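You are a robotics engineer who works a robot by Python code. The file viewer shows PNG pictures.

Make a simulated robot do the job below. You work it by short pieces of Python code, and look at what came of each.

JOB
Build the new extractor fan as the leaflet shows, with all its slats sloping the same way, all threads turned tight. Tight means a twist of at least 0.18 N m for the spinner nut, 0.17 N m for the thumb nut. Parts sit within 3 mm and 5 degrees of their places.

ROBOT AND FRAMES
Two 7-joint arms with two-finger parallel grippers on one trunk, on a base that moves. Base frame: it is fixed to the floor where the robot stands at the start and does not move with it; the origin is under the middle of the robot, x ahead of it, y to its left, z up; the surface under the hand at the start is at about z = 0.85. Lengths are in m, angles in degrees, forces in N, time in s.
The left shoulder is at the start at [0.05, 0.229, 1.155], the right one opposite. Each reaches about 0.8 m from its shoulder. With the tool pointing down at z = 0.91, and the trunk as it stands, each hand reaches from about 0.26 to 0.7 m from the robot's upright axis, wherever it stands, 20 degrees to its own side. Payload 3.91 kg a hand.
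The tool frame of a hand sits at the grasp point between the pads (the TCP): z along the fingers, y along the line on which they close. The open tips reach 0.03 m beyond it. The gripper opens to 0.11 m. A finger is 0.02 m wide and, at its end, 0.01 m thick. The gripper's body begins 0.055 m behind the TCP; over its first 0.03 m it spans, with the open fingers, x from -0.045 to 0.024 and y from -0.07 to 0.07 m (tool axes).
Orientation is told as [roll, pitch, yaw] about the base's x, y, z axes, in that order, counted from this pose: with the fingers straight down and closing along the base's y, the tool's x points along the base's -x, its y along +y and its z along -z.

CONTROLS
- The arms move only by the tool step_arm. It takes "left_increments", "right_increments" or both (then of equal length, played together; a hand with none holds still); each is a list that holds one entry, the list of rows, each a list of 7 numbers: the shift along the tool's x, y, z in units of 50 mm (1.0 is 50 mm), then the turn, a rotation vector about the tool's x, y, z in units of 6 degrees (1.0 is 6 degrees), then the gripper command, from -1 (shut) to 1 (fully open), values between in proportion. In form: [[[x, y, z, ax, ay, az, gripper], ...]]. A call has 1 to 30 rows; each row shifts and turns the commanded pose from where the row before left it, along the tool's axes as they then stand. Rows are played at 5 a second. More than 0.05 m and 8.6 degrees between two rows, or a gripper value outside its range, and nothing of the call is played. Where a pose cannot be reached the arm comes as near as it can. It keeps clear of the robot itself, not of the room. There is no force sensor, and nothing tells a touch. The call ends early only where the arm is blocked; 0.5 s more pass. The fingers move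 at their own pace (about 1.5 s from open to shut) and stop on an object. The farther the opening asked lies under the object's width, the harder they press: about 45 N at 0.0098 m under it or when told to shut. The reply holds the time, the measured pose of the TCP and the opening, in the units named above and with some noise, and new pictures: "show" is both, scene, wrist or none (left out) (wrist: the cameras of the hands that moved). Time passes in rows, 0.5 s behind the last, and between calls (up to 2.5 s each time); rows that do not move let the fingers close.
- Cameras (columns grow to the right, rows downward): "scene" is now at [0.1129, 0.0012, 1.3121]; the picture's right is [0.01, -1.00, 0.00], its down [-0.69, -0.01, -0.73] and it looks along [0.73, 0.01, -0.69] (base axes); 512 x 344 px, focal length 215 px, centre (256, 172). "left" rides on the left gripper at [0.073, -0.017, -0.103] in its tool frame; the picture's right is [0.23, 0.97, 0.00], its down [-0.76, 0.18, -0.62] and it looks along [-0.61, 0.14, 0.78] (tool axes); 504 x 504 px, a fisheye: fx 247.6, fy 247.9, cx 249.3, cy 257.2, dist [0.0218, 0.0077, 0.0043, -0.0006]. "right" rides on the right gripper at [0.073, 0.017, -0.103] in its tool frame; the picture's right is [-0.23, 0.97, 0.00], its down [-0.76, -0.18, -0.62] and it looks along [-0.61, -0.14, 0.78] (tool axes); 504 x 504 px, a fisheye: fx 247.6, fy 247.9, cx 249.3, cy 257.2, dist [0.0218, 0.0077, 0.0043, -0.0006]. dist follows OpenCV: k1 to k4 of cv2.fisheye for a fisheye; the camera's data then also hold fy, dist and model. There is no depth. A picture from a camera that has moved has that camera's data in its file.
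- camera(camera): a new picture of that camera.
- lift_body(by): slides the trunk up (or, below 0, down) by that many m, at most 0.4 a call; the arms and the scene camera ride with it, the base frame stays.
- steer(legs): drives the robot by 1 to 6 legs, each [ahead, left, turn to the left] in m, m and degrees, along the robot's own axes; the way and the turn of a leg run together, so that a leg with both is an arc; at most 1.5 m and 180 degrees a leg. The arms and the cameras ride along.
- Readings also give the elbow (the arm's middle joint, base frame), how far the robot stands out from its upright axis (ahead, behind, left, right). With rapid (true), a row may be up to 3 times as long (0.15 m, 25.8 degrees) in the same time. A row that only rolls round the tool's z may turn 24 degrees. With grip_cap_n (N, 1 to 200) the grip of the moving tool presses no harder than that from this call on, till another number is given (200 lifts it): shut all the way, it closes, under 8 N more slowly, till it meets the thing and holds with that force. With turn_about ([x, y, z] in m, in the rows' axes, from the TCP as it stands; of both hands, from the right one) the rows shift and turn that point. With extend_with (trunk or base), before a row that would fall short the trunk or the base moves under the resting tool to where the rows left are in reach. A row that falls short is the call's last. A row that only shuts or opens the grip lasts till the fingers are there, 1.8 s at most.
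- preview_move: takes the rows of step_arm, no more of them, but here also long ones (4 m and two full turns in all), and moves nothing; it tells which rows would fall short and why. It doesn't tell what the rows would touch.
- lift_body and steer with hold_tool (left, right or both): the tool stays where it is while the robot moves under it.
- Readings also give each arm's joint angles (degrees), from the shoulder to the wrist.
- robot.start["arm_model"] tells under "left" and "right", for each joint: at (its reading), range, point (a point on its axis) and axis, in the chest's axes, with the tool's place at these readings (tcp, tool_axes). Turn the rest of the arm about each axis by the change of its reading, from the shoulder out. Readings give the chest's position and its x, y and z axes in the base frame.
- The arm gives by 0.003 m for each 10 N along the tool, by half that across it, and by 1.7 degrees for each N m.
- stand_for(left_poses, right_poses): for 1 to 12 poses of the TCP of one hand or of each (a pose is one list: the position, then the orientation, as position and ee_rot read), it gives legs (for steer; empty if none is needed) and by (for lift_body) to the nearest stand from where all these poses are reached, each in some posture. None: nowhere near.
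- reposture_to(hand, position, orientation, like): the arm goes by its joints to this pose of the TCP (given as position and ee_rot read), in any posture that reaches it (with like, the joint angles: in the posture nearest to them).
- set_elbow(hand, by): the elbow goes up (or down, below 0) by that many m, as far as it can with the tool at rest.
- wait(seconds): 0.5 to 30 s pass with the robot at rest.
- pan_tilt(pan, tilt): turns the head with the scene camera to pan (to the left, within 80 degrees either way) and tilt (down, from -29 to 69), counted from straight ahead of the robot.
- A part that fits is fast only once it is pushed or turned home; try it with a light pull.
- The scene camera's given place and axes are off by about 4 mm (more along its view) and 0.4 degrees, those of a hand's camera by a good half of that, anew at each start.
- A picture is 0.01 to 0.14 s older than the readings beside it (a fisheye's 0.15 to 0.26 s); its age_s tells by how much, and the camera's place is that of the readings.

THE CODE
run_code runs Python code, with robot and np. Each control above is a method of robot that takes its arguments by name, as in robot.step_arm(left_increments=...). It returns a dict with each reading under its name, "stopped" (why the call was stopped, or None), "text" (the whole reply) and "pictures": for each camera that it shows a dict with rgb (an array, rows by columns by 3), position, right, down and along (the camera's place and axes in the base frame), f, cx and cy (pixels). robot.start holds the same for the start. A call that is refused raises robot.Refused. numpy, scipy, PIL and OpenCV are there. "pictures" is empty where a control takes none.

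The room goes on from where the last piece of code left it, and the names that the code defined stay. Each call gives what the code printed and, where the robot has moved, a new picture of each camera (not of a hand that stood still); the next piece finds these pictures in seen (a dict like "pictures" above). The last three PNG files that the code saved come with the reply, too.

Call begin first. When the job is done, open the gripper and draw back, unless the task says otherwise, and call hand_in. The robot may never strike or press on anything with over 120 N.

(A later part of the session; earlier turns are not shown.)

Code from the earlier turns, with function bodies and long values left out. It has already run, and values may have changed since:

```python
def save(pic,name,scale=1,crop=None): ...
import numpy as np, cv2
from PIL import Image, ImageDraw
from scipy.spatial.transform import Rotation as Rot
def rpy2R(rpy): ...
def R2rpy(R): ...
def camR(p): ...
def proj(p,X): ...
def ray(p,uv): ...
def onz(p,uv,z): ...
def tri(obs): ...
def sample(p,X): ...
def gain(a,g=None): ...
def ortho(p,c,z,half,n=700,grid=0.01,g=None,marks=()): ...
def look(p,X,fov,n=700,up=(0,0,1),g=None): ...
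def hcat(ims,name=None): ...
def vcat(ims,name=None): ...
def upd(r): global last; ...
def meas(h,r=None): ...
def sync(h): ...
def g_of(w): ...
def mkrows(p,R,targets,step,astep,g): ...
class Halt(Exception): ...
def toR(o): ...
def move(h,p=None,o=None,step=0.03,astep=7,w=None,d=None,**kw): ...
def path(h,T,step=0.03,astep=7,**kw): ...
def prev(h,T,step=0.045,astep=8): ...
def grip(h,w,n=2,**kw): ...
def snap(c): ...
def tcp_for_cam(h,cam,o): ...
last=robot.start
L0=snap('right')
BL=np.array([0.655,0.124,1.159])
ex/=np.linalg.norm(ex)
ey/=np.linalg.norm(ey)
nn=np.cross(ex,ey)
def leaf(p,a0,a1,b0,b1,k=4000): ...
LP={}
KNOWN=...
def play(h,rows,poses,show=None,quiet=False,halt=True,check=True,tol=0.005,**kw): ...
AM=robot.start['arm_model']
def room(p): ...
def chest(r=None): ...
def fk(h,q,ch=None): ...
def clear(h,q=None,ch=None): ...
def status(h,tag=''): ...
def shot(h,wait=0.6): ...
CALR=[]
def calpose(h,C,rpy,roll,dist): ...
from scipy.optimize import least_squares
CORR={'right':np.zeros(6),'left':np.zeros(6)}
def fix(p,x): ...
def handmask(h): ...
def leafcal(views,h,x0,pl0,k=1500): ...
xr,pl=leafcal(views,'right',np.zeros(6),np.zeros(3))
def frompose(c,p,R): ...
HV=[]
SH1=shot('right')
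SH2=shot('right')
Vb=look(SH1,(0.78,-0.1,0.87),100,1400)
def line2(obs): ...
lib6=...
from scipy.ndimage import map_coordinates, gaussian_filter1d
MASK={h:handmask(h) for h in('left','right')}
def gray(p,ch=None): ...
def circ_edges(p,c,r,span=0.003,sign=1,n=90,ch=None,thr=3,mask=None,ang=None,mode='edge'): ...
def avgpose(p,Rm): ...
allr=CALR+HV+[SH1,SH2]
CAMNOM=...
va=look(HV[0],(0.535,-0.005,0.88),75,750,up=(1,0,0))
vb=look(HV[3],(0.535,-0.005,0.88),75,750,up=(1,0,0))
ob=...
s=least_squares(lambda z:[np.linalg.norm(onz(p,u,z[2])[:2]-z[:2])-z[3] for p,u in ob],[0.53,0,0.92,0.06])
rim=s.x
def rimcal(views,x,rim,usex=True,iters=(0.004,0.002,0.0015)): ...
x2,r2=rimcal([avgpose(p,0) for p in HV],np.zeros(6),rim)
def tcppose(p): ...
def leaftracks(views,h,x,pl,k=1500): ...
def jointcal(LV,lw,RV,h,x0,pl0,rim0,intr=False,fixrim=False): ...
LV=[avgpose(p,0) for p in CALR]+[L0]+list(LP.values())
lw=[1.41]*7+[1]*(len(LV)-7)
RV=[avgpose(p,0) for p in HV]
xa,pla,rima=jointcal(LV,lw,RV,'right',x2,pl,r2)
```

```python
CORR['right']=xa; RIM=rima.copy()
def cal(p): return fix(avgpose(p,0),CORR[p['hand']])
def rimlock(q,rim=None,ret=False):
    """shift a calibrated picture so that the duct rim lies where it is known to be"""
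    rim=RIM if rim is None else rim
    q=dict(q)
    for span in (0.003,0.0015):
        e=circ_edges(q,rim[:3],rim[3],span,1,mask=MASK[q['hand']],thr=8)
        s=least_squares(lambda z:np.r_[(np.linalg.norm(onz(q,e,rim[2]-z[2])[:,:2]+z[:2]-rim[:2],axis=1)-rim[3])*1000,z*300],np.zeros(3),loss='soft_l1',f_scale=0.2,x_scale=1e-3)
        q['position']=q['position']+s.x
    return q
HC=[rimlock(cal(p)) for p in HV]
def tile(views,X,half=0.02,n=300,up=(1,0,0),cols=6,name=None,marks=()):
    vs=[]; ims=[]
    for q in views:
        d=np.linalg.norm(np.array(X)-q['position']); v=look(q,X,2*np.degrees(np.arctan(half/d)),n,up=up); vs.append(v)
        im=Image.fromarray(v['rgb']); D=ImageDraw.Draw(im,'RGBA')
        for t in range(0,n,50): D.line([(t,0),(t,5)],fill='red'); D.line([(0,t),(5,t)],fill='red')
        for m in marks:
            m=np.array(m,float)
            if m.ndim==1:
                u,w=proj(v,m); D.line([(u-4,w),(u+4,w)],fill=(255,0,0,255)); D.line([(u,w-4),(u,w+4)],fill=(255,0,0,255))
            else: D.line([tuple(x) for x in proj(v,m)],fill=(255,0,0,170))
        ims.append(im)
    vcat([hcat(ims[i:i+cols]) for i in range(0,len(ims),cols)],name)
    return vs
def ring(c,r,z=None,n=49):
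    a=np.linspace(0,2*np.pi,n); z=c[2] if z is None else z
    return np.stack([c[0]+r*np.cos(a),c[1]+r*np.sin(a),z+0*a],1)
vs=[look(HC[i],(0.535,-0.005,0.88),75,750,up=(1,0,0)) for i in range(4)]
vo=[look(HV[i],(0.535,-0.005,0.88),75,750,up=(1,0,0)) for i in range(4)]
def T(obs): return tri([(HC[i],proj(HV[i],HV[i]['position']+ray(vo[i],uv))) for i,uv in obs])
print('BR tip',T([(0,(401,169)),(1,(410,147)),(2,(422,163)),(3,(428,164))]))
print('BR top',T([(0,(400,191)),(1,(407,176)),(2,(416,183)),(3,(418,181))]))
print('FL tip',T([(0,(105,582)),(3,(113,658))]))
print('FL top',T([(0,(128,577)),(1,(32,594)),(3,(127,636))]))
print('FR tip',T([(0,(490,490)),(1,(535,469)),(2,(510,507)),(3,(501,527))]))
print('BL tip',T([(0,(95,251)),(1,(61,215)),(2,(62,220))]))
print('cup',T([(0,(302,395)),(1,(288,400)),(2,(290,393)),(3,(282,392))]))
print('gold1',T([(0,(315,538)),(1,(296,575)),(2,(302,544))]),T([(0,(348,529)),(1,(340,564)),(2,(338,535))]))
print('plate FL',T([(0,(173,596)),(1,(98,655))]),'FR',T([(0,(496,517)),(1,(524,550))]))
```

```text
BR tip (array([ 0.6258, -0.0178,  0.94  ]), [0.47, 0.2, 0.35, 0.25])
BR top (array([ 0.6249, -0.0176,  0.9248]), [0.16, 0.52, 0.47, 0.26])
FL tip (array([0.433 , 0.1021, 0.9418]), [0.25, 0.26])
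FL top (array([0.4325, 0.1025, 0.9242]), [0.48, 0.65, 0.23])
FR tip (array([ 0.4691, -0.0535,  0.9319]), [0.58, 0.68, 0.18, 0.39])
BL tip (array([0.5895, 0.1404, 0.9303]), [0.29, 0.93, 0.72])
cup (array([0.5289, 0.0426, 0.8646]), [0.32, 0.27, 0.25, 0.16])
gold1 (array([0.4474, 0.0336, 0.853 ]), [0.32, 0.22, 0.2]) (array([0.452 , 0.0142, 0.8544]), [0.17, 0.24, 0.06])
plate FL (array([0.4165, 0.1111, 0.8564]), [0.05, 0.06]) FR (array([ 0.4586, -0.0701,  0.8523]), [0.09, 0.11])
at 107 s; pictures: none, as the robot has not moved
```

```python
move('right',(0.48,-0.08,1.03),(0,0,-140),astep=8,quiet=True)
move('right',(0.52,-0.24,1.06),(0,0,-20),astep=8)
sync('left'); status('left')
move('left',(0.50,0.10,1.06),(0,0,0))
HL=[]
for p,o in [((0.53,0.05,1.01),(0,0,0)),((0.53,0.06,1.0),(0,-25,10)),((0.52,0.08,1.0),(0,0,50)),((0.51,0.10,1.0),(-20,0,70)),((0.51,0.08,1.0),(0,0,100)),((0.485,0.07,1.0),(0,0,140)),((0.47,0.04,1.0),(0,0,180)),((0.48,0.02,1.0),(0,0,225)),((0.51,0.01,1.0),(0,0,260))]:
    move('left',p,o,astep=8); HL.append(shot('left'))
CAMNOM['left']=(np.mean([c['R'].T@(c['position']-c['tcp']) for c in HL],0),Rot.from_matrix([c['R'].T@camR(c) for c in HL]).mean().as_matrix()); print(CAMNOM['left'])
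```

```text
right t=114 pos [ 0.519  -0.2421  1.0602] rpy [  0.1   0.2 -19.9] open 0.1101 err [-1.  -2.1  0.2] [0.2 0.2 0.1] J [106, 42, -92, 82, -79, 100, -119] elb [ 0.29 -0.42  1.19] clr wall,shelf (0.073, 0.105) 
 left t=114 pos [0.4601 0.2209 1.1421] rpy [0.  0.  0.1] open 0.1099 err [0. 0. 0.] [0. 0. 0.] J [134, 40, -115, 90, -58, 96, -136] elb [0.23 0.41 1.29] clr wall,shelf (0.049, 0.178) 
 left t=115 pos [0.5008 0.0978 1.0596] rpy [0.  0.1 0.1] open 0.1099 err [ 0.8 -2.2 -0.4] [-0.   0.1  0.1] J [121, 22, -114, 82, -60, 84, -127] elb [0.3  0.33 1.27] clr wall,shelf (0.142, 0.098) 
 left t=116 pos [0.5291 0.0481 1.009 ] rpy [0.  0.1 0. ] open 0.1099 err [-0.9 -1.9 -1. ] [ 0.   0.1 -0. ] J [114, 11, -116, 72, -61, 80, -128] elb [0.33 0.27 1.24] clr wall,shelf (0.199, 0.051) 
 left t=118 pos [0.5286 0.0585 0.999 ] rpy [  0.  -24.9   9.8] open 0.1099 err [-1.4 -1.5 -1. ] [-0.   0.1 -0.2] J [124, 13, -126, 95, -83, 60, -94] elb [0.31 0.28 1.29] clr wall,shelf (0.185, 0.122) 
 left t=120 pos [0.5185 0.0779 1.0002] rpy [-0.2 -0.1 49.9] open 0.1099 err [-1.5 -2.1  0.2] [-0.1 -0.2 -0.1] J [118, 15, -122, 79, -58, 74, -79] elb [0.32 0.3  1.26] clr wall,shelf (0.175, 0.056) 
 left t=122 pos [0.5075 0.0979 1.0003] rpy [-20.1   0.1  69.9] open 0.1099 err [-2.5 -2.1  0.3] [-0.1 -0.1 -0.1] J [126, 26, -127, 102, -76, 53, -43] elb [0.29 0.35 1.29] clr wall,shelf (0.115, 0.119) 
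 left t=124 pos [0.509  0.0779 0.9982] rpy [ 0.1 -0.1 99.9] open 0.1099 err [-1.  -2.1 -1.8] [ 0.1  0.1 -0.1] J [120, 15, -125, 82, -55, 72, -28] elb [0.32 0.29 1.27] clr wall,shelf (0.175, 0.064) 
 left t=126 pos [0.4835 0.0686 0.998 ] rpy [ -0.1   0.  140.2] open 0.1099 err [-1.5 -1.4 -2. ] [ 0.1 -0.1  0.2] J [125, 14, -128, 88, -52, 68, 14] elb [0.31 0.29 1.29] clr wall,shelf (0.18, 0.091) 
 left t=128 pos [0.4708 0.0384 0.9991] rpy [   0.     0.2 -179.8] open 0.1099 err [ 0.8 -1.6 -0.9] [ 0.  -0.2  0.2] J [126, 10, -128, 89, -50, 66, 58] elb [0.31 0.27 1.3 ] clr wall,shelf (0.2, 0.108) 
 left t=130 pos [0.4779 0.0186 1.0003] rpy [   0.     0.1 -134.9] open 0.1099 err [-2.1 -1.4  0.3] [ 0.1 -0.1  0.1] J [125, 6, -128, 83, -48, 67, 101] elb [0.31 0.24 1.29] clr wall,shelf (0.225, 0.1) 
 left t=132 pos [0.5086 0.0084 0.9988] rpy [ -0.2   0.  -99.9] open 0.1099 err [-1.4 -1.6 -1.2] [0.  0.2 0.1] J [121, 3, -127, 73, -48, 71, 132] elb [0.32 0.22 1.27] clr wall,shelf (0.243, 0.072) 
(array([ 0.0727, -0.0168, -0.1038]), array([[ 0.2267, -0.7621, -0.6065],
       [ 0.974 ,  0.1778,  0.1406],
       [ 0.0007, -0.6226,  0.7825]]))
at 133 s; pictures: scene, right, left
```

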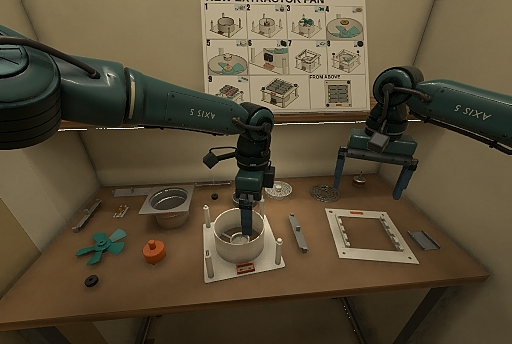

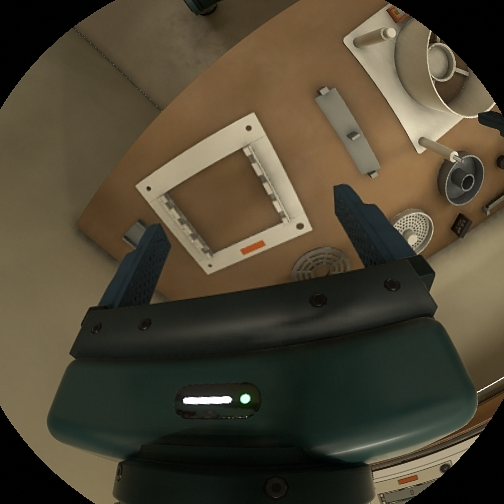

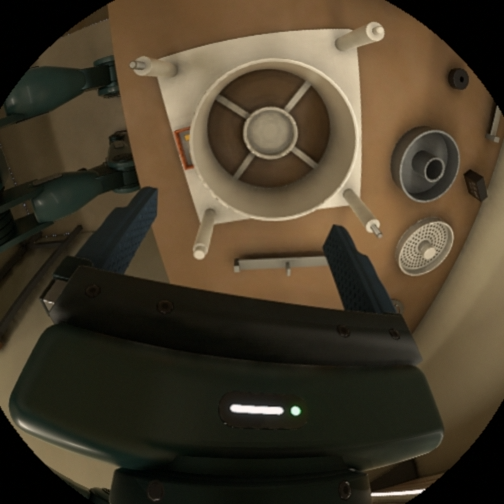

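```python
RVl=[avgpose(p,0) for p in HL]
xl,rl=rimcal(RVl,np.zeros(6),RIM.copy(),iters=(0.004,0.002))
xl,_,rl=jointcal([],[],RVl,'left',xl,pla,RIM.copy(),fixrim=True)
xl,_,rl=jointcal([],[],RVl,'left',xl,pla,RIM.copy(),fixrim=True)
CORR['left']=xl
move('left',(0.50,0.08,1.03),(0,0,140),astep=8,quiet=True)
move('left',(0.52,0.18,1.05),(0,0,20),astep=8)
LS=[]
for p,o in [((0.55,0.28,1.03),(0,0,10)),((0.60,0.33,1.02),(0,-25,15))]:
    move('left',p,o); LS.append(cal(shot('left')))
save(look(LS[0],(0.5,0.36,0.86),80,1000,up=(1,0,0)),'a.png'); save(look(LS[1],(0.68,0.37,0.86),80,1200,up=(1,0,0)),'b.png')
```

```text
rms 0.55 t [ 0.8779 -0.8323  2.7976] r [ 0.1903  0.7929 -0.2736] rim [0.5284 0.0434 0.9205 0.0603]
[[ 0.2  -0.13 -0.79 -0.28  0.18  0.08  0.77 -0.85 -0.06]
 [-0.31  0.16 -0.   -0.2   0.01  0.12 -0.41  0.41 -0.06]
 [ 0.65  0.35 -0.18 -0.62 -0.64  0.31  0.74  0.67 -0.66]
 [ 0.12  0.14  0.18  0.09  0.11  0.09  0.09  0.09  0.09]
 [90.   90.   84.   90.   90.   90.   90.   87.   90.  ]]
t [ 2.2177 -1.5036 -0.5184] [0.4622 0.5106 0.5988] r [-0.3779  0.1138  0.1679] [0.1025 0.1824 0.17  ] 
 rim [0.5288 0.0427 0.9203 0.0617] [0.0002 0.0002 0.0004 0.0002] intr [ 0. -0. -0.] [0. 0. 0.] [0.43, 0.38, 0.43]
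 noise [0.2176 0.3139 0.3641] [0.0284 0.026  0.0126]
t [ 1.9893 -0.7461 -1.127 ] [0.4645 0.513  0.6008] r [-0.265   0.1672  0.1847] [0.1025 0.1827 0.1709] 
 rim [0.5287 0.0431 0.9202 0.0617] [0.0002 0.0002 0.0004 0.0002] intr [-0. -0.  0.] [0. 0. 0.] [0.48, 0.36, 0.69]
 noise [0.2673 0.3216 0.3863] [0.0386 0.0323 0.0154]
 left t=140 pos [0.5197 0.1785 1.0486] rpy [-0.1 -0.1 19.9] open 0.1099 err [-0.3 -1.5 -1.4] [-0.1 -0.1 -0.1] J [110, 34, -100, 82, -74, 94, -113] elb [0.3  0.38 1.21] clr wall,shelf (0.083, 0.073) 
 left t=141 pos [0.549  0.2792 1.0288] rpy [-0.2  0.  10. ] open 0.1099 err [-1.  -0.8 -1.2] [-0.2 -0.  -0. ] J [107, 42, -102, 74, -78, 94, -138] elb [0.29 0.42 1.2 ] clr wall,shelf (0.047, 0.03) 
 left t=143 pos [0.5995 0.3278 1.0195] rpy [ -0.1 -25.2  15. ] open 0.1099 err [-0.5 -2.2 -0.5] [-0.  -0.2 -0. ] J [107, 50, -104, 83, -98, 74, -130] elb [0.26 0.45 1.18] clr wall,shelf (0.013, 0.036)
at 144 s; pictures: scene, left, a.png, b.png
```

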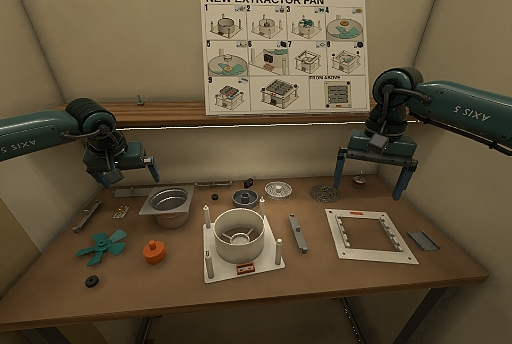

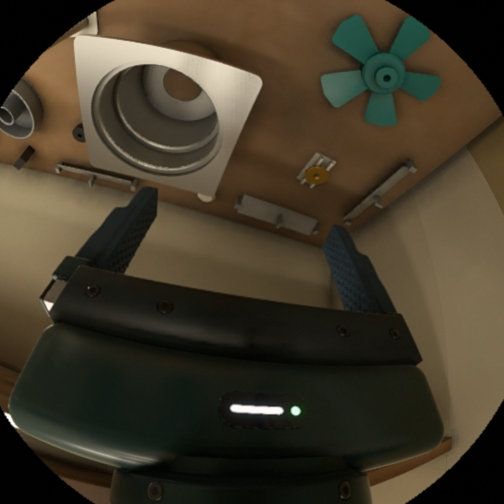

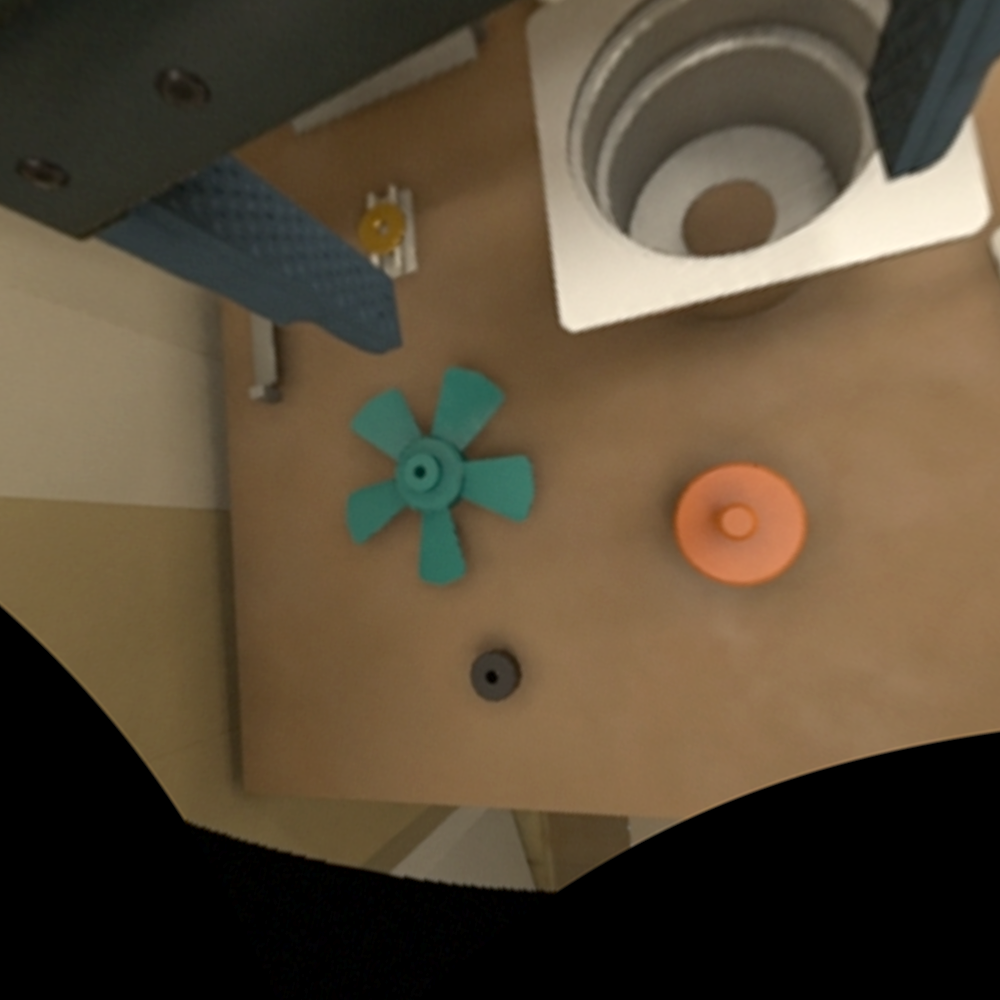

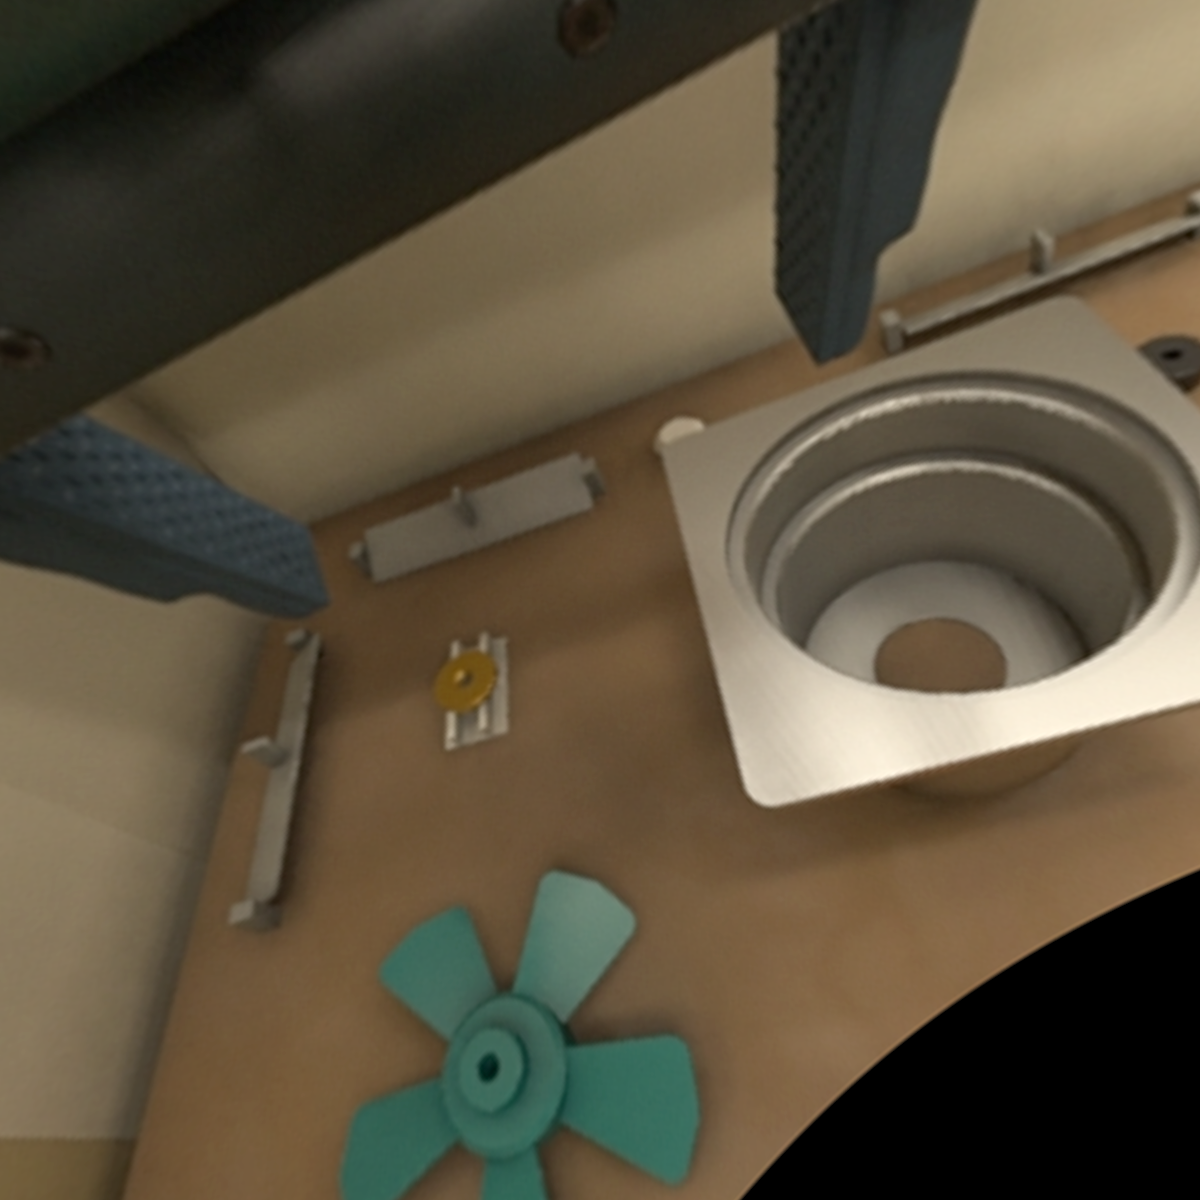

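```python
lib7=r'''
def ikstep(h,q,p,R,ch=None,it=6):
    q=np.array(q,float); rg=np.array(AM[h]['range'])
    for _ in range(it):
        t,Rt,pts,axs=fk(h,q,ch)
        e=np.r_[p-t,0.3*Rot.from_matrix(R@Rt.T).as_rotvec()]
        J=np.vstack([np.cross(axs,t-pts).T,0.3*axs.T])
        q=np.clip(q+np.degrees(J.T@np.linalg.solve(J@J.T+1e-5*np.eye(6),e)),rg[:,0],rg[:,1])
    return q
def clear(h,q=None,ch=None):
    q=last[h+'_joint angles'] if q is None else q
    tcp,Rt,pts,axs=fk(h,q,ch)
    e=room(pts[3]); w=room(pts[5]); s0=room(pts[1])
    wall=min(min(0.505-e[1],e[1]+0.578)-0.06,min(0.505-w[1],w[1]+0.578)-0.045)
    s=np.linspace(0,1,25)[:,None]; F=e+(w-e)*s; rad=np.interp(s[:,0],[0,0.15,0.3,1],[0.058,0.05,0.04,0.035])
    def dbox(F,u0,u1,z0,z1): return np.hypot(np.maximum(np.maximum(u0-F[:,0],F[:,0]-u1),0),np.maximum(np.maximum(z0-F[:,2],F[:,2]-z1),0))
    sh=(np.minimum(dbox(F,0.635,0.86,1.14,1.16),dbox(F,0.648,0.675,1.13,1.14))-rad).min()
    return round(float(wall),3),round(float(sh),3)
def predict(h,poses):
    q=last[h+'_joint angles']; out=[]
    for p,R in poses:
        q=ikstep(h,q,p,R,it=3); out.append(clear(h,q))
    return np.array(out),q
GUARD=[0.02,0.012]
_play=globals().get('_play') or play
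def play(h,rows,poses,guard=None,**kw):
    g=GUARD if guard is None else guard
    c,q=predict(h,poses); c0=np.array(clear(h))
    if (c.min(0)<np.minimum(g,c0-0.002)).any():
        print('GUARD',h,c.min(0),c.argmin(0),len(c),np.round(q)); raise Halt('guard')
    r=_play(h,rows,poses,**kw)
    c1=np.array(clear(h))
    if np.abs(np.minimum(c1,0.08)-np.minimum(c[-1],0.08)).max()>0.015: print('  (predicted clearance',c[-1],'got',c1,')')
    return r
'''
open('lib7.py','w').write(lib7); exec(lib7)
move('left',(0.53,0.17,1.05),(0,0,0))
A=look(LS[0],(0.5,0.36,0.86),80,1000,up=(1,0,0)); B=look(LS[1],(0.68,0.37,0.86),80,1200,up=(1,0,0))
print('imp top',tri([(A,(420,471)),(B,(488,1068))]))
print('washer',tri([(A,(381,228)),(B,(465,680))]))
print('drain corner',tri([(A,(570,330)),(B,(762,805))]))
print('slatC end',tri([(A,(258,393)),(B,(243,912))]))
print('nut1',onz(A,(493,676),0.862))
print('wall',room(onz(A,[(218,300),(228,510),(243,792),(680,818)],0.85)))
print('slatB',onz(B,[(356,551),(586,465)],0.866),onz(B,(457,492),0.88),'spinner',onz(B,(683,432),0.865),'nut2',onz(B,(1171,356),0.862),'slatA',onz(B,[(889,316),(1042,235)],0.87))
print('motor',onz(Vb,(1113,728),0.85),'cap',onz(Vb,(546,699),0.85),'spinner',onz(Vb,(162,700),0.85),'nut2',onz(Vb,(345,740),0.85))
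```

```text
left t=145 pos [0.5279 0.1677 1.0477] rpy [ 0.3 -0.2  0. ] open 0.1099 err [-2.1 -2.3 -2.3] [ 0.3 -0.2  0. ] J [109, 31, -99, 79, -74, 94, -133] elb [0.31 0.38 1.21] clr wall,shelf (0.099, 0.088) 
imp top (array([0.5144, 0.3971, 0.8749]), [0.34, 0.65])
washer (array([0.653 , 0.4302, 0.8618]), [0.21, 0.27])
drain corner (array([0.556 , 0.3056, 0.928 ]), [0.56, 0.95])
slatC end (array([0.5661, 0.5082, 0.8686]), [0.51, 0.84])
nut1 [0.4146 0.3628 0.862 ]
wall [[0.6801 0.5094 0.85  ]
 [0.5418 0.5059 0.85  ]
 [0.3723 0.5004 0.85  ]
 [0.3784 0.2486 0.85  ]]
slatB [[0.7459 0.5051 0.866 ]
 [0.7598 0.375  0.866 ]] [0.7509 0.437  0.88  ] spinner [0.764  0.3262 0.865 ] nut2 [0.7292 0.1426 0.862 ] slatA [[0.7947 0.2263 0.87  ]
 [0.8174 0.1563 0.87  ]]
motor [ 0.811  -0.3941  0.85  ] cap [0.8012 0.0233 0.85  ] spinner [0.763  0.3181 0.85  ] nut2 [0.729  0.1417 0.85  ]
at 145 s; pictures: scene, left
```

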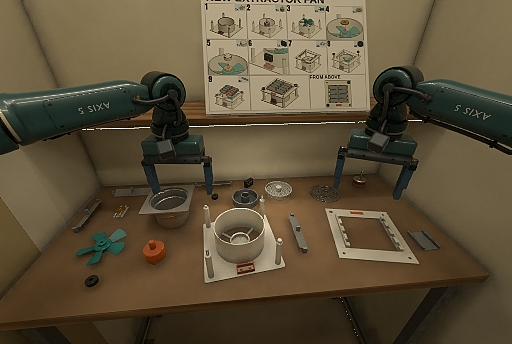

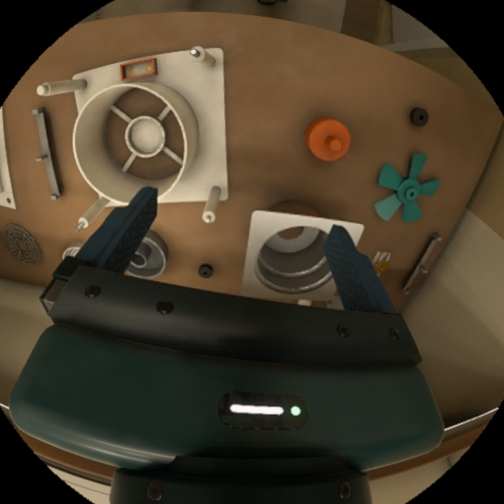

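```python
move('right',(0.45,-0.16,1.08),(0,0,-100),astep=8,quiet=True)
R=rpy2R((0,35,0))@Rot.from_euler('z',170,degrees=True).as_matrix()
move('right',(0.33,-0.2,1.08),R,astep=8); F1=cal(shot('right'))
print(F1['position'])
save(look(F1,(0.1,0,0.85),100,900),'a.png')
```

```text
right t=150 pos [ 0.3291 -0.1995  1.0795] rpy [  -6.9  -34.6 -168.2] open 0.1101 err [-0.9  0.5 -0.5] [-0.1  0.2 -0.3] J [124, 44, -114, 105, -38, 106, 48] elb [ 0.25 -0.43  1.25] clr wall,shelf (0.067, 0.192) 
[ 0.452  -0.2062  1.1237]
at 151 s; pictures: scene, right, a.png
```

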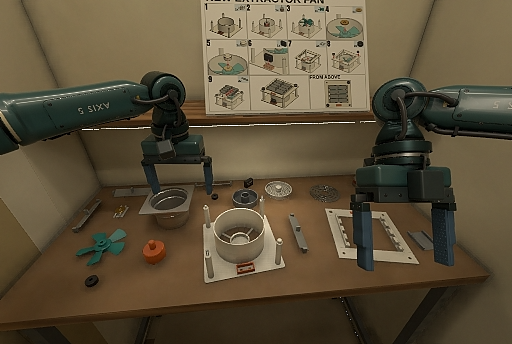

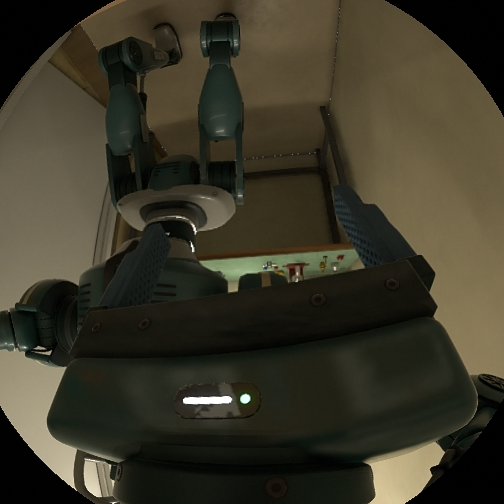

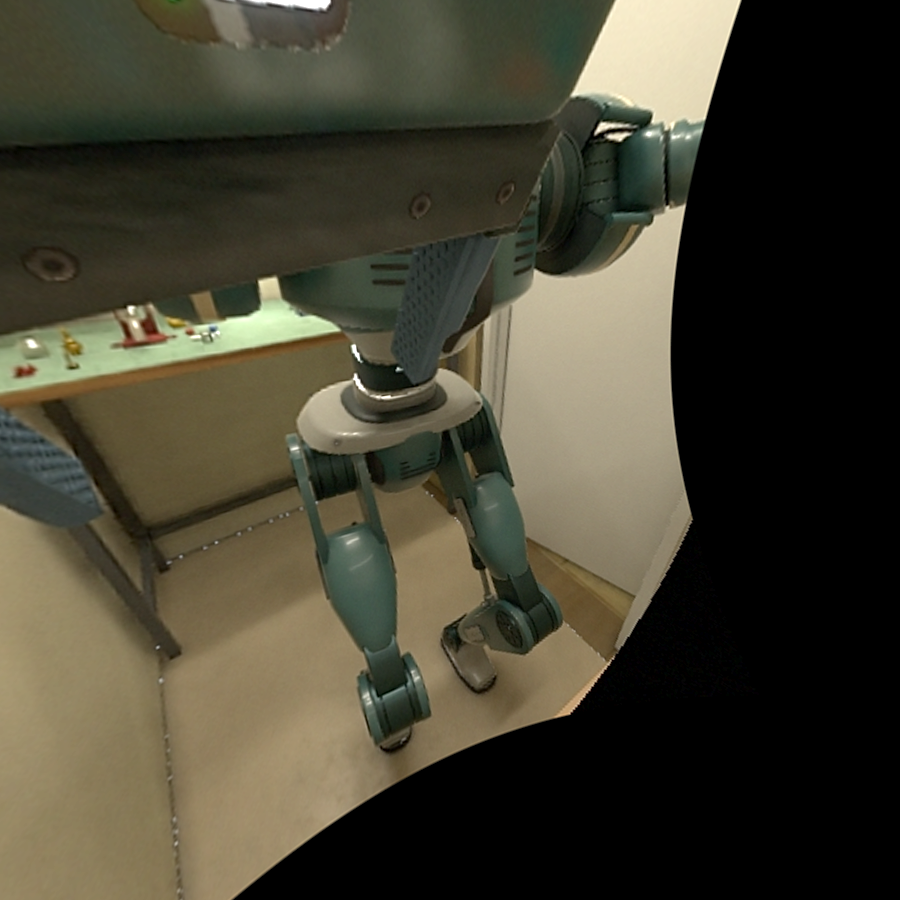

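```python
move('right',(0.45,-0.16,1.08),(0,0,-100),astep=8,quiet=True)
move('left',(0.50,0.22,1.08),(0,0,0))
HYAW=13.07
def hdir(a): return np.array([np.cos(np.radians(a)),np.sin(np.radians(a)),0])
gp=np.r_[RIM[:2],0]+0.0632*hdir(HYAW-90)
move('right',(gp[0]-0.02,gp[1]-0.02,1.03),(0,0,HYAW),astep=8,w=0.03,quiet=True)
move('right',(gp[0],gp[1],0.965),step=0.02); q=cal(shot('right')); 
move('right',(gp[0],gp[1],0.93),step=0.01)
grip('right',0.0,3,grip_cap_n=15); q1=cal(shot('right'))
move('right',d=-0.003*hdir(4.6),step=0.001); q2=cal(shot('right'))
for k in (q,q1,q2): print(rimlock(k)['position']-k['position'])
hcat([q1['rgb'],q2['rgb']],'a.png')
```

```text
left t=154 pos [0.4994 0.2184 1.0785] rpy [ 0.1 -0.4  0. ] open 0.1099 err [-0.6 -1.6 -1.5] [ 0.1 -0.4  0. ] J [113, 41, -98, 87, -73, 98, -134] elb [0.28 0.42 1.22] clr wall,shelf (0.052, 0.127) 
 right t=159 pos [ 0.5433 -0.0192  0.964 ] rpy [ 0.   0.2 12.9] open 0.0296 err [ 0.2  0.  -1. ] [-0.   0.2 -0.2] J [96, 9, -95, 65, -83, 89, -137] elb [ 0.35 -0.26  1.16] clr wall,shelf (0.234, 0.06) 
 right t=161 pos [ 0.5419 -0.0186  0.93  ] rpy [ 0.1  0.1 12.8] open 0.0296 err [-1.2  0.6  0. ] [ 0.1  0.1 -0.3] J [93, 8, -96, 65, -85, 86, -137] elb [ 0.36 -0.26  1.14] clr wall,shelf (0.235, 0.062) 
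 right t=163 pos [ 0.5418 -0.0186  0.9298] rpy [ 0.   0.1 12.8] open 0.0026 err [-1.3  0.6 -0.2] [-0.   0.1 -0.3] J [93, 8, -96, 65, -85, 86, -137] elb [ 0.36 -0.26  1.14] clr wall,shelf (0.235, 0.062) 
 right t=164 pos [ 0.5399 -0.019   0.9299] rpy [ 0.   0.1 12.8] open 0.0026 err [-0.2  0.5 -0.1] [-0.   0.1 -0.3] J [93, 9, -96, 66, -85, 86, -136] elb [ 0.36 -0.26  1.14] clr wall,shelf (0.232, 0.065) 
[ 0.     -0.0004 -0.0006]
[ 0.0003  0.0004 -0.0003]
[ 0.0024  0.0005 -0.0005]
at 165 s; pictures: scene, right, left, a.png
```

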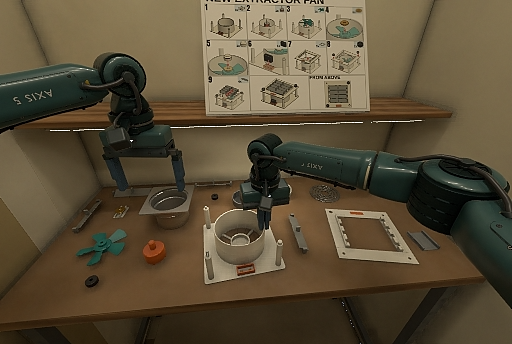

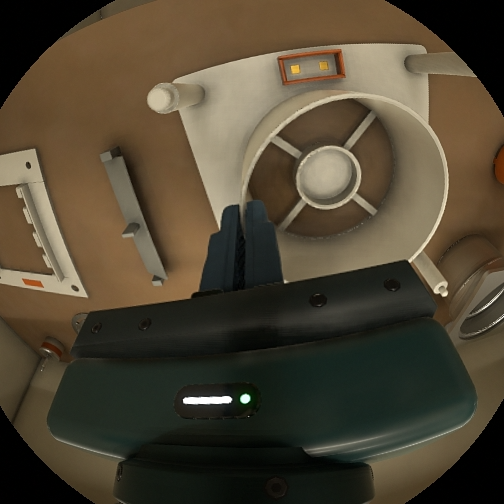

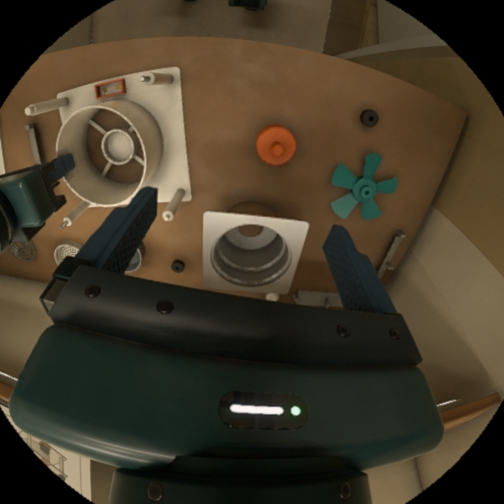

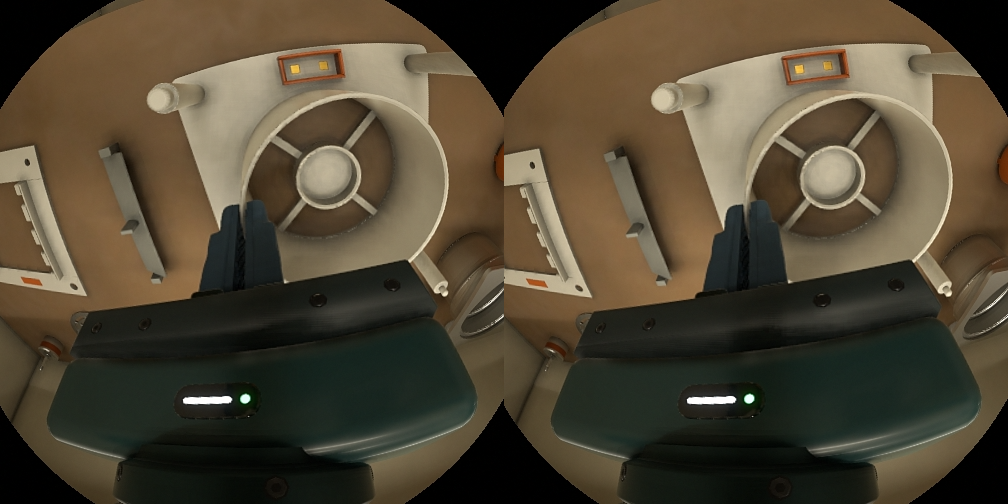

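```python
cN=np.array([0.497,0.040,0]); gp=cN+0.0632*hdir(4.6-90)
move('right',(gp[0],gp[1],0.93),(0,0,4.6),step=0.003,astep=1)
grip('right',0.03,3)
move('right',d=(0,0,0.06),step=0.02)
grip('right',0.11,2,quiet=True)
H2=[]
for p,yaw in [((0.52,0.01,1.0),4.6),((0.49,0.0,1.0),-45),((0.48,0.0,1.0),-100)]:
    move('right',p,(0,0,yaw),astep=8,quiet=True); H2.append(cal(shot('right')))
def findrim(views,c0,spans=(0.005,0.002,0.0015)):
    c=np.array(c0[:2],float)
    for span in spans:
        E=[circ_edges(q,np.r_[c,RIM[2]],RIM[3],span,1,mask=MASK[q['hand']],thr=8) for q in views]
        s=least_squares(lambda z:np.concatenate([(np.linalg.norm(onz(q,e,RIM[2])[:,:2]-z,axis=1)-RIM[3])*1000 for q,e in zip(views,E)]),c,loss='soft_l1',f_scale=0.3,x_scale=1e-3); c=s.x
    print('rim',c,'med',np.median(np.abs(s.fun)).round(2),[len(e) for e in E]); return c
RIM[:2]=findrim(H2,cN)
H2=[rimlock(q) for q in H2]
def hp(a,b,z=0): return np.r_[RIM[:2],z]+a*hdir(HYAW)+b*hdir(HYAW+90)
HYAW=4.6
mk=[hp(a,b,z) for a in(-0.08,0.08) for b in (-0.08,0.08) for z in (0.9245,)]
hcat([ortho(q,RIM,0.9245,0.11,640,0,marks=[(m[0],m[1],0.007) for m in mk]) for q in H2],'a.png')
```

```text
right t=168 pos [ 0.5016 -0.0234  0.9299] rpy [0.  0.  4.6] open 0.0026 err [-0.5 -0.4 -0.1] [ 0. -0.  0.] J [95, 14, -99, 79, -84, 84, -120] elb [ 0.36 -0.28  1.15] clr wall,shelf (0.207, 0.103) 
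 right t=169 pos [ 0.5016 -0.0234  0.9299] rpy [0.  0.  4.6] open 0.0298 err [-0.5 -0.4 -0.1] [ 0. -0.  0.] J [95, 14, -99, 79, -84, 84, -120] elb [ 0.36 -0.28  1.15] clr wall,shelf (0.207, 0.103) 
 right t=170 pos [ 0.5024 -0.0239  0.9914] rpy [ 0.1 -0.1  4.6] open 0.0298 err [ 0.3 -0.9  1.4] [ 0.1 -0.1  0. ] J [100, 14, -95, 78, -80, 90, -121] elb [ 0.35 -0.28  1.18] clr wall,shelf (0.207, 0.104) 
rim [0.4976 0.0387] med 0.37 [84, 84, 90]
at 178 s; pictures: scene, right, a.png
```

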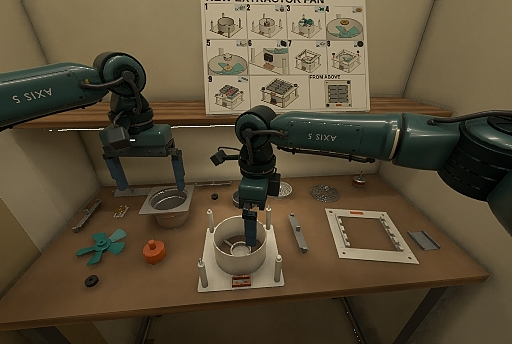

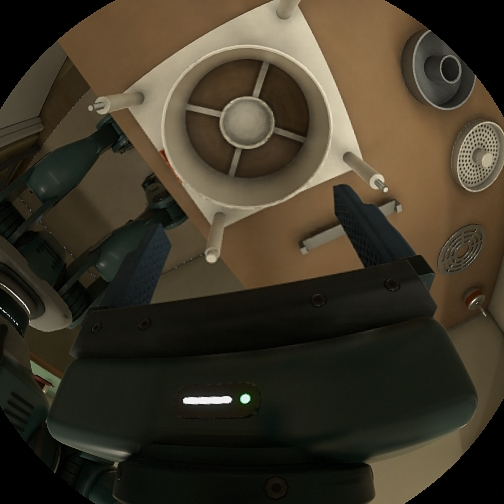

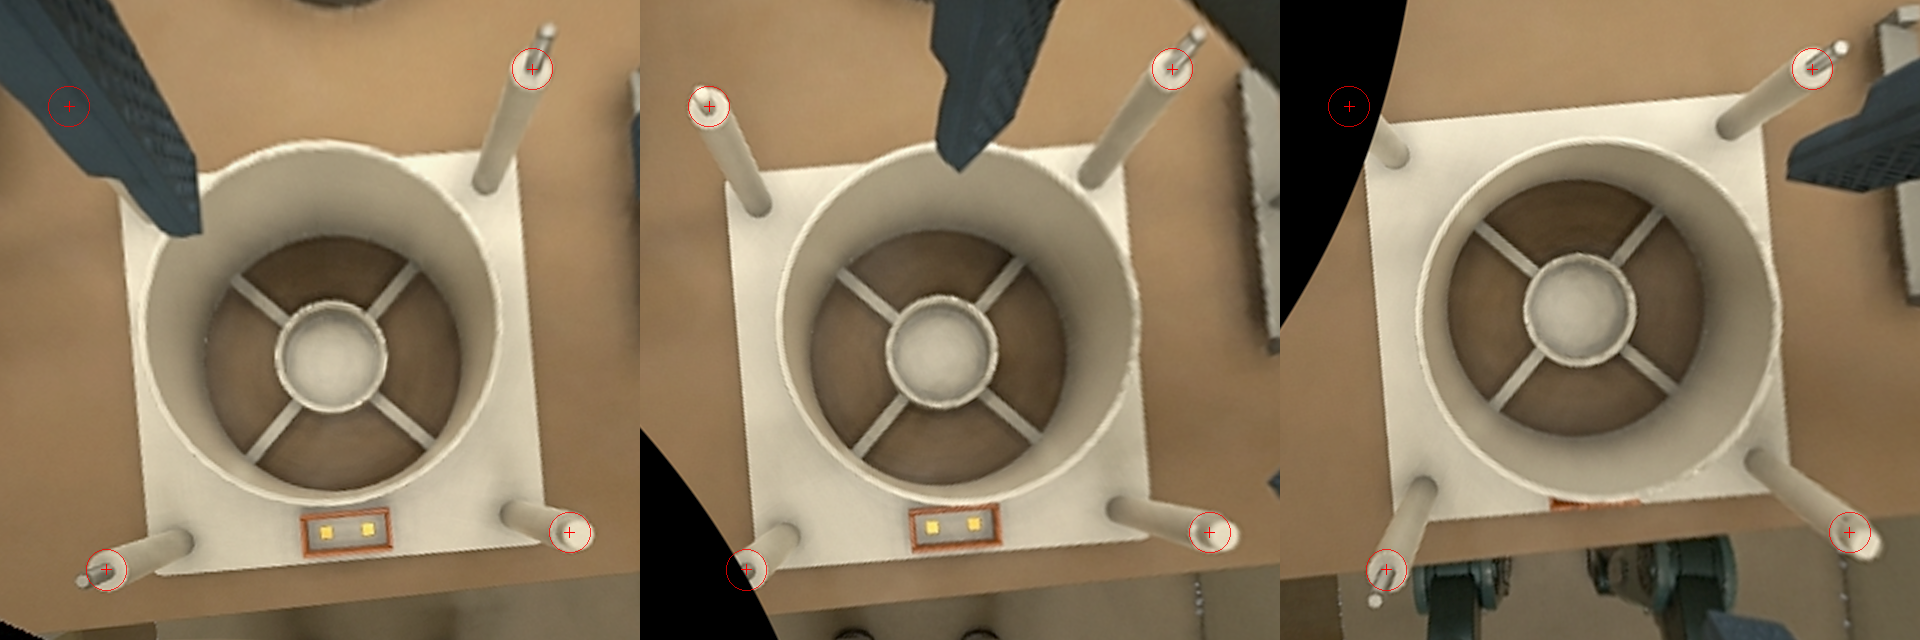

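```python
move('right',(0.46,-0.10,1.08),(0,0,0),astep=8,quiet=True)
move('right',(0.34,-0.15,1.10),(0,0,0))
move('left',(0.42,0.13,1.12),(0,0,0),quiet=True)
move('left',(0.31,0.10,1.13),(0,0,0))
print(last['stands out'],last['chest position'])
```

```text
right t=182 pos [ 0.3401 -0.1504  1.1016] rpy [ 0.3 -0.2 -0.2] open 0.1096 err [ 0.1 -0.4  1.6] [ 0.3 -0.2 -0.2] J [113, 45, -82, 119, -63, 102, -101] elb [ 0.27 -0.43  1.22] clr wall,shelf (0.065, 0.302) 
 left t=185 pos [0.3091 0.0984 1.1278] rpy [ 0.2 -0.5  0. ] open 0.1099 err [-0.9 -1.6 -2.2] [ 0.2 -0.5  0. ] J [126, 36, -89, 118, -54, 95, -96] elb [0.26 0.39 1.28] clr wall,shelf (0.074, 0.304) 
[0.385, 0.295, 0.45, 0.495] [0.0003, 0.0009, 1.1253]
at 185 s; pictures: scene, right, left
```

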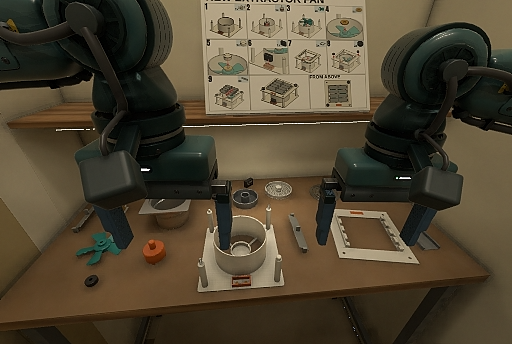

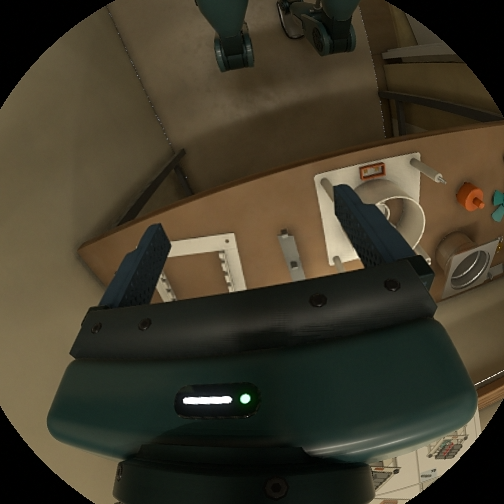

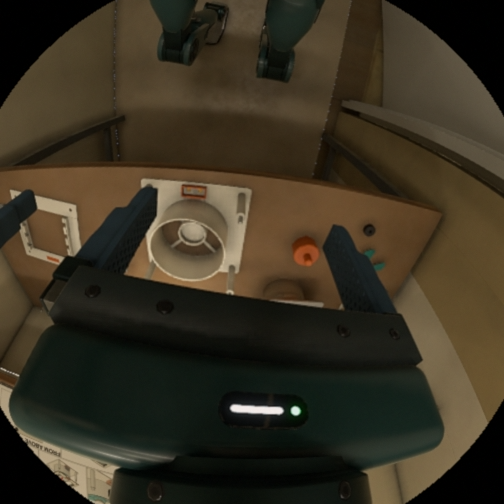

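```python
def both():
    sync('left'); sync('right'); status('left'); status('right'); print('base',last['robot x, y, heading'],'chest',last['chest position'],last['stands out'],{a:b for a,b in last.items() if a not in KNOWN},last['stopped'])
DL0=cal(shot('left'))
upd(robot.steer(legs=[[0.10,0,0],[0,0,4.4]])); both()
DL1=cal(shot('left')); print(rimlock(DL1)['position']-DL1['position'])
upd(robot.lift_body(by=-0.055)); both()
```

```text
left t=188 pos [0.3998 0.1212 1.1303] rpy [ 0.1 -0.4  4.5] open 0.1099 err [0. 0. 0.] [0. 0. 0.] J [126, 36, -89, 118, -54, 95, -96] elb [0.33 0.41 1.28] clr wall,shelf (0.061, 0.24) 
 right t=188 pos [ 0.4503 -0.1241  1.1011] rpy [0.2 0.  4.3] open 0.1096 err [0. 0. 0.] [0. 0. 0.] J [113, 45, -82, 119, -63, 102, -101] elb [ 0.4  -0.41  1.22] clr wall,shelf (0.076, 0.202) 
base [0.0998, 0.0017, 4.5] chest [0.0995, -0.0001, 1.1251] [0.385, 0.295, 0.45, 0.495] {} None
[-0.0009 -0.0002  0.0019]
 left t=189 pos [0.4001 0.122  1.0751] rpy [ 0.3 -0.5  4.4] open 0.1099 err [0. 0. 0.] [0. 0. 0.] J [126, 36, -89, 118, -54, 95, -96] elb [0.33 0.41 1.23] clr wall,shelf (0.062, 0.215) 
 right t=189 pos [ 0.4502 -0.1236  1.0466] rpy [ 0.2 -0.1  4.3] open 0.1096 err [0. 0. 0.] [0. 0. 0.] J [113, 45, -82, 119, -63, 102, -101] elb [ 0.4  -0.41  1.16] clr wall,shelf (0.076, 0.175) 
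base [0.1, 0.0017, 4.5] chest [0.0997, -0.0004, 1.0689] [0.385, 0.295, 0.45, 0.495] {} None
at 189 s; pictures: scene, right, left
```

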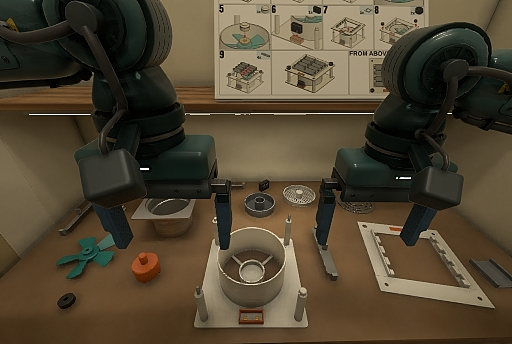

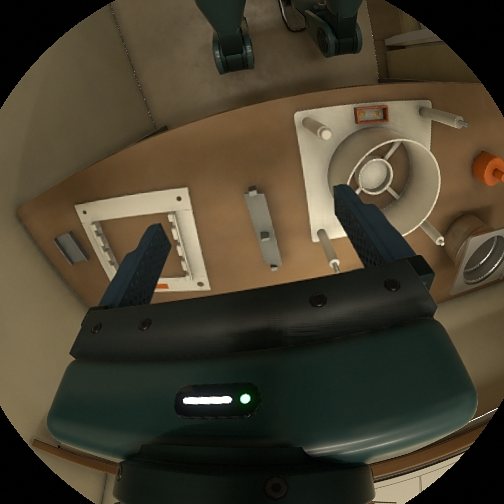

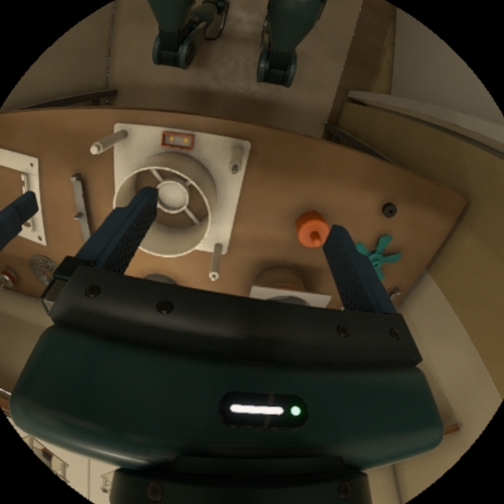

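```python
upd(robot.steer(legs=[[0.10,-0.008,0]])); both()
move('right',(0.60,-0.20,0.99),(0,-20,0))
move('right',(0.68,-0.28,0.955),(0,-35,-8),step=0.02)
M0=cal(shot('right'))
save(look(M0,(0.812,-0.394,0.875),40,700),'a.png')
```

```text
left t=191 pos [0.5024 0.1208 1.0745] rpy [ 0.2 -0.4  4.5] open 0.1099 err [0. 0. 0.] [0. 0. 0.] J [126, 36, -89, 118, -54, 95, -96] elb [0.43 0.41 1.22] clr wall,shelf (0.069, 0.125) 
 right t=191 pos [ 0.5507 -0.1249  1.0465] rpy [0.2 0.  4.3] open 0.1096 err [0. 0. 0.] [0. 0. 0.] J [113, 45, -82, 119, -63, 102, -101] elb [ 0.5  -0.41  1.16] clr wall,shelf (0.068, 0.087) 
base [0.1999, -0.0019, 4.5] chest [0.2016, -0.0, 1.0701] [0.385, 0.295, 0.45, 0.495] {} None
GUARD right [0.004 0.081] [3 2] 4 [ 107.   63.  -87.  132.  -91.   93. -107.]
Traceback (most recent call last):
  File "code33", line 3, in <module>
    move('right',(0.60,-0.20,0.99),(0,-20,0))
    ~~~~^^^^^^^^^^^^^^^^^^^^^^^^^^^^^^^^^^^^^
Halt: guard
at 191 s; pictures: scene, right, left
```

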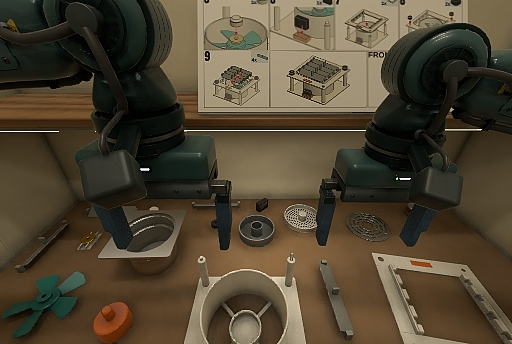

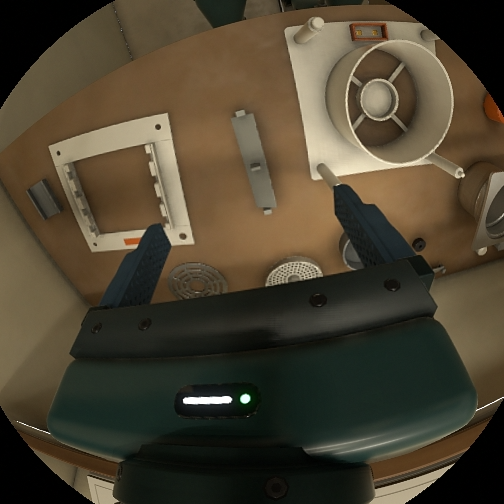

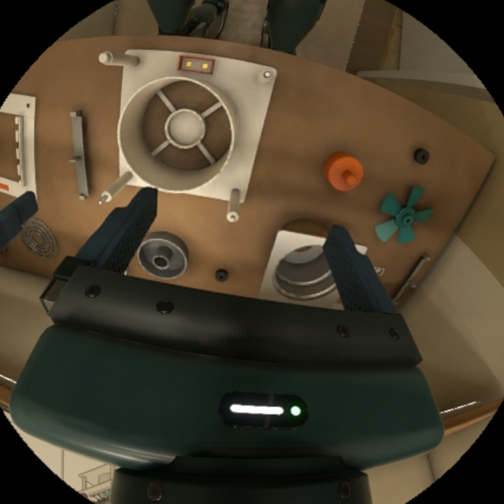

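```python
move('right',(0.575,-0.13,0.98),(0,-10,0))
move('right',(0.64,-0.14,0.94),(0,-25,0),step=0.02)
```

```text
right t=192 pos [ 0.5743 -0.1293  0.9806] rpy [ 0.  -9.9  0.1] open 0.1096 err [-0.7  0.7  0.6] [-0.   0.1  0.1] J [107, 48, -87, 128, -82, 94, -96] elb [ 0.5  -0.43  1.13] clr wall,shelf (0.055, 0.07) 
 right t=193 pos [ 0.6389 -0.1385  0.9401] rpy [ -0.1 -24.7   0.1] open 0.1096 err [-1.1  1.5  0.1] [-0.1  0.3  0.1] J [102, 50, -94, 127, -105, 86, -98] elb [ 0.49 -0.43  1.11] clr wall,shelf (0.048, 0.056)
at 193 s; pictures: scene, right
```

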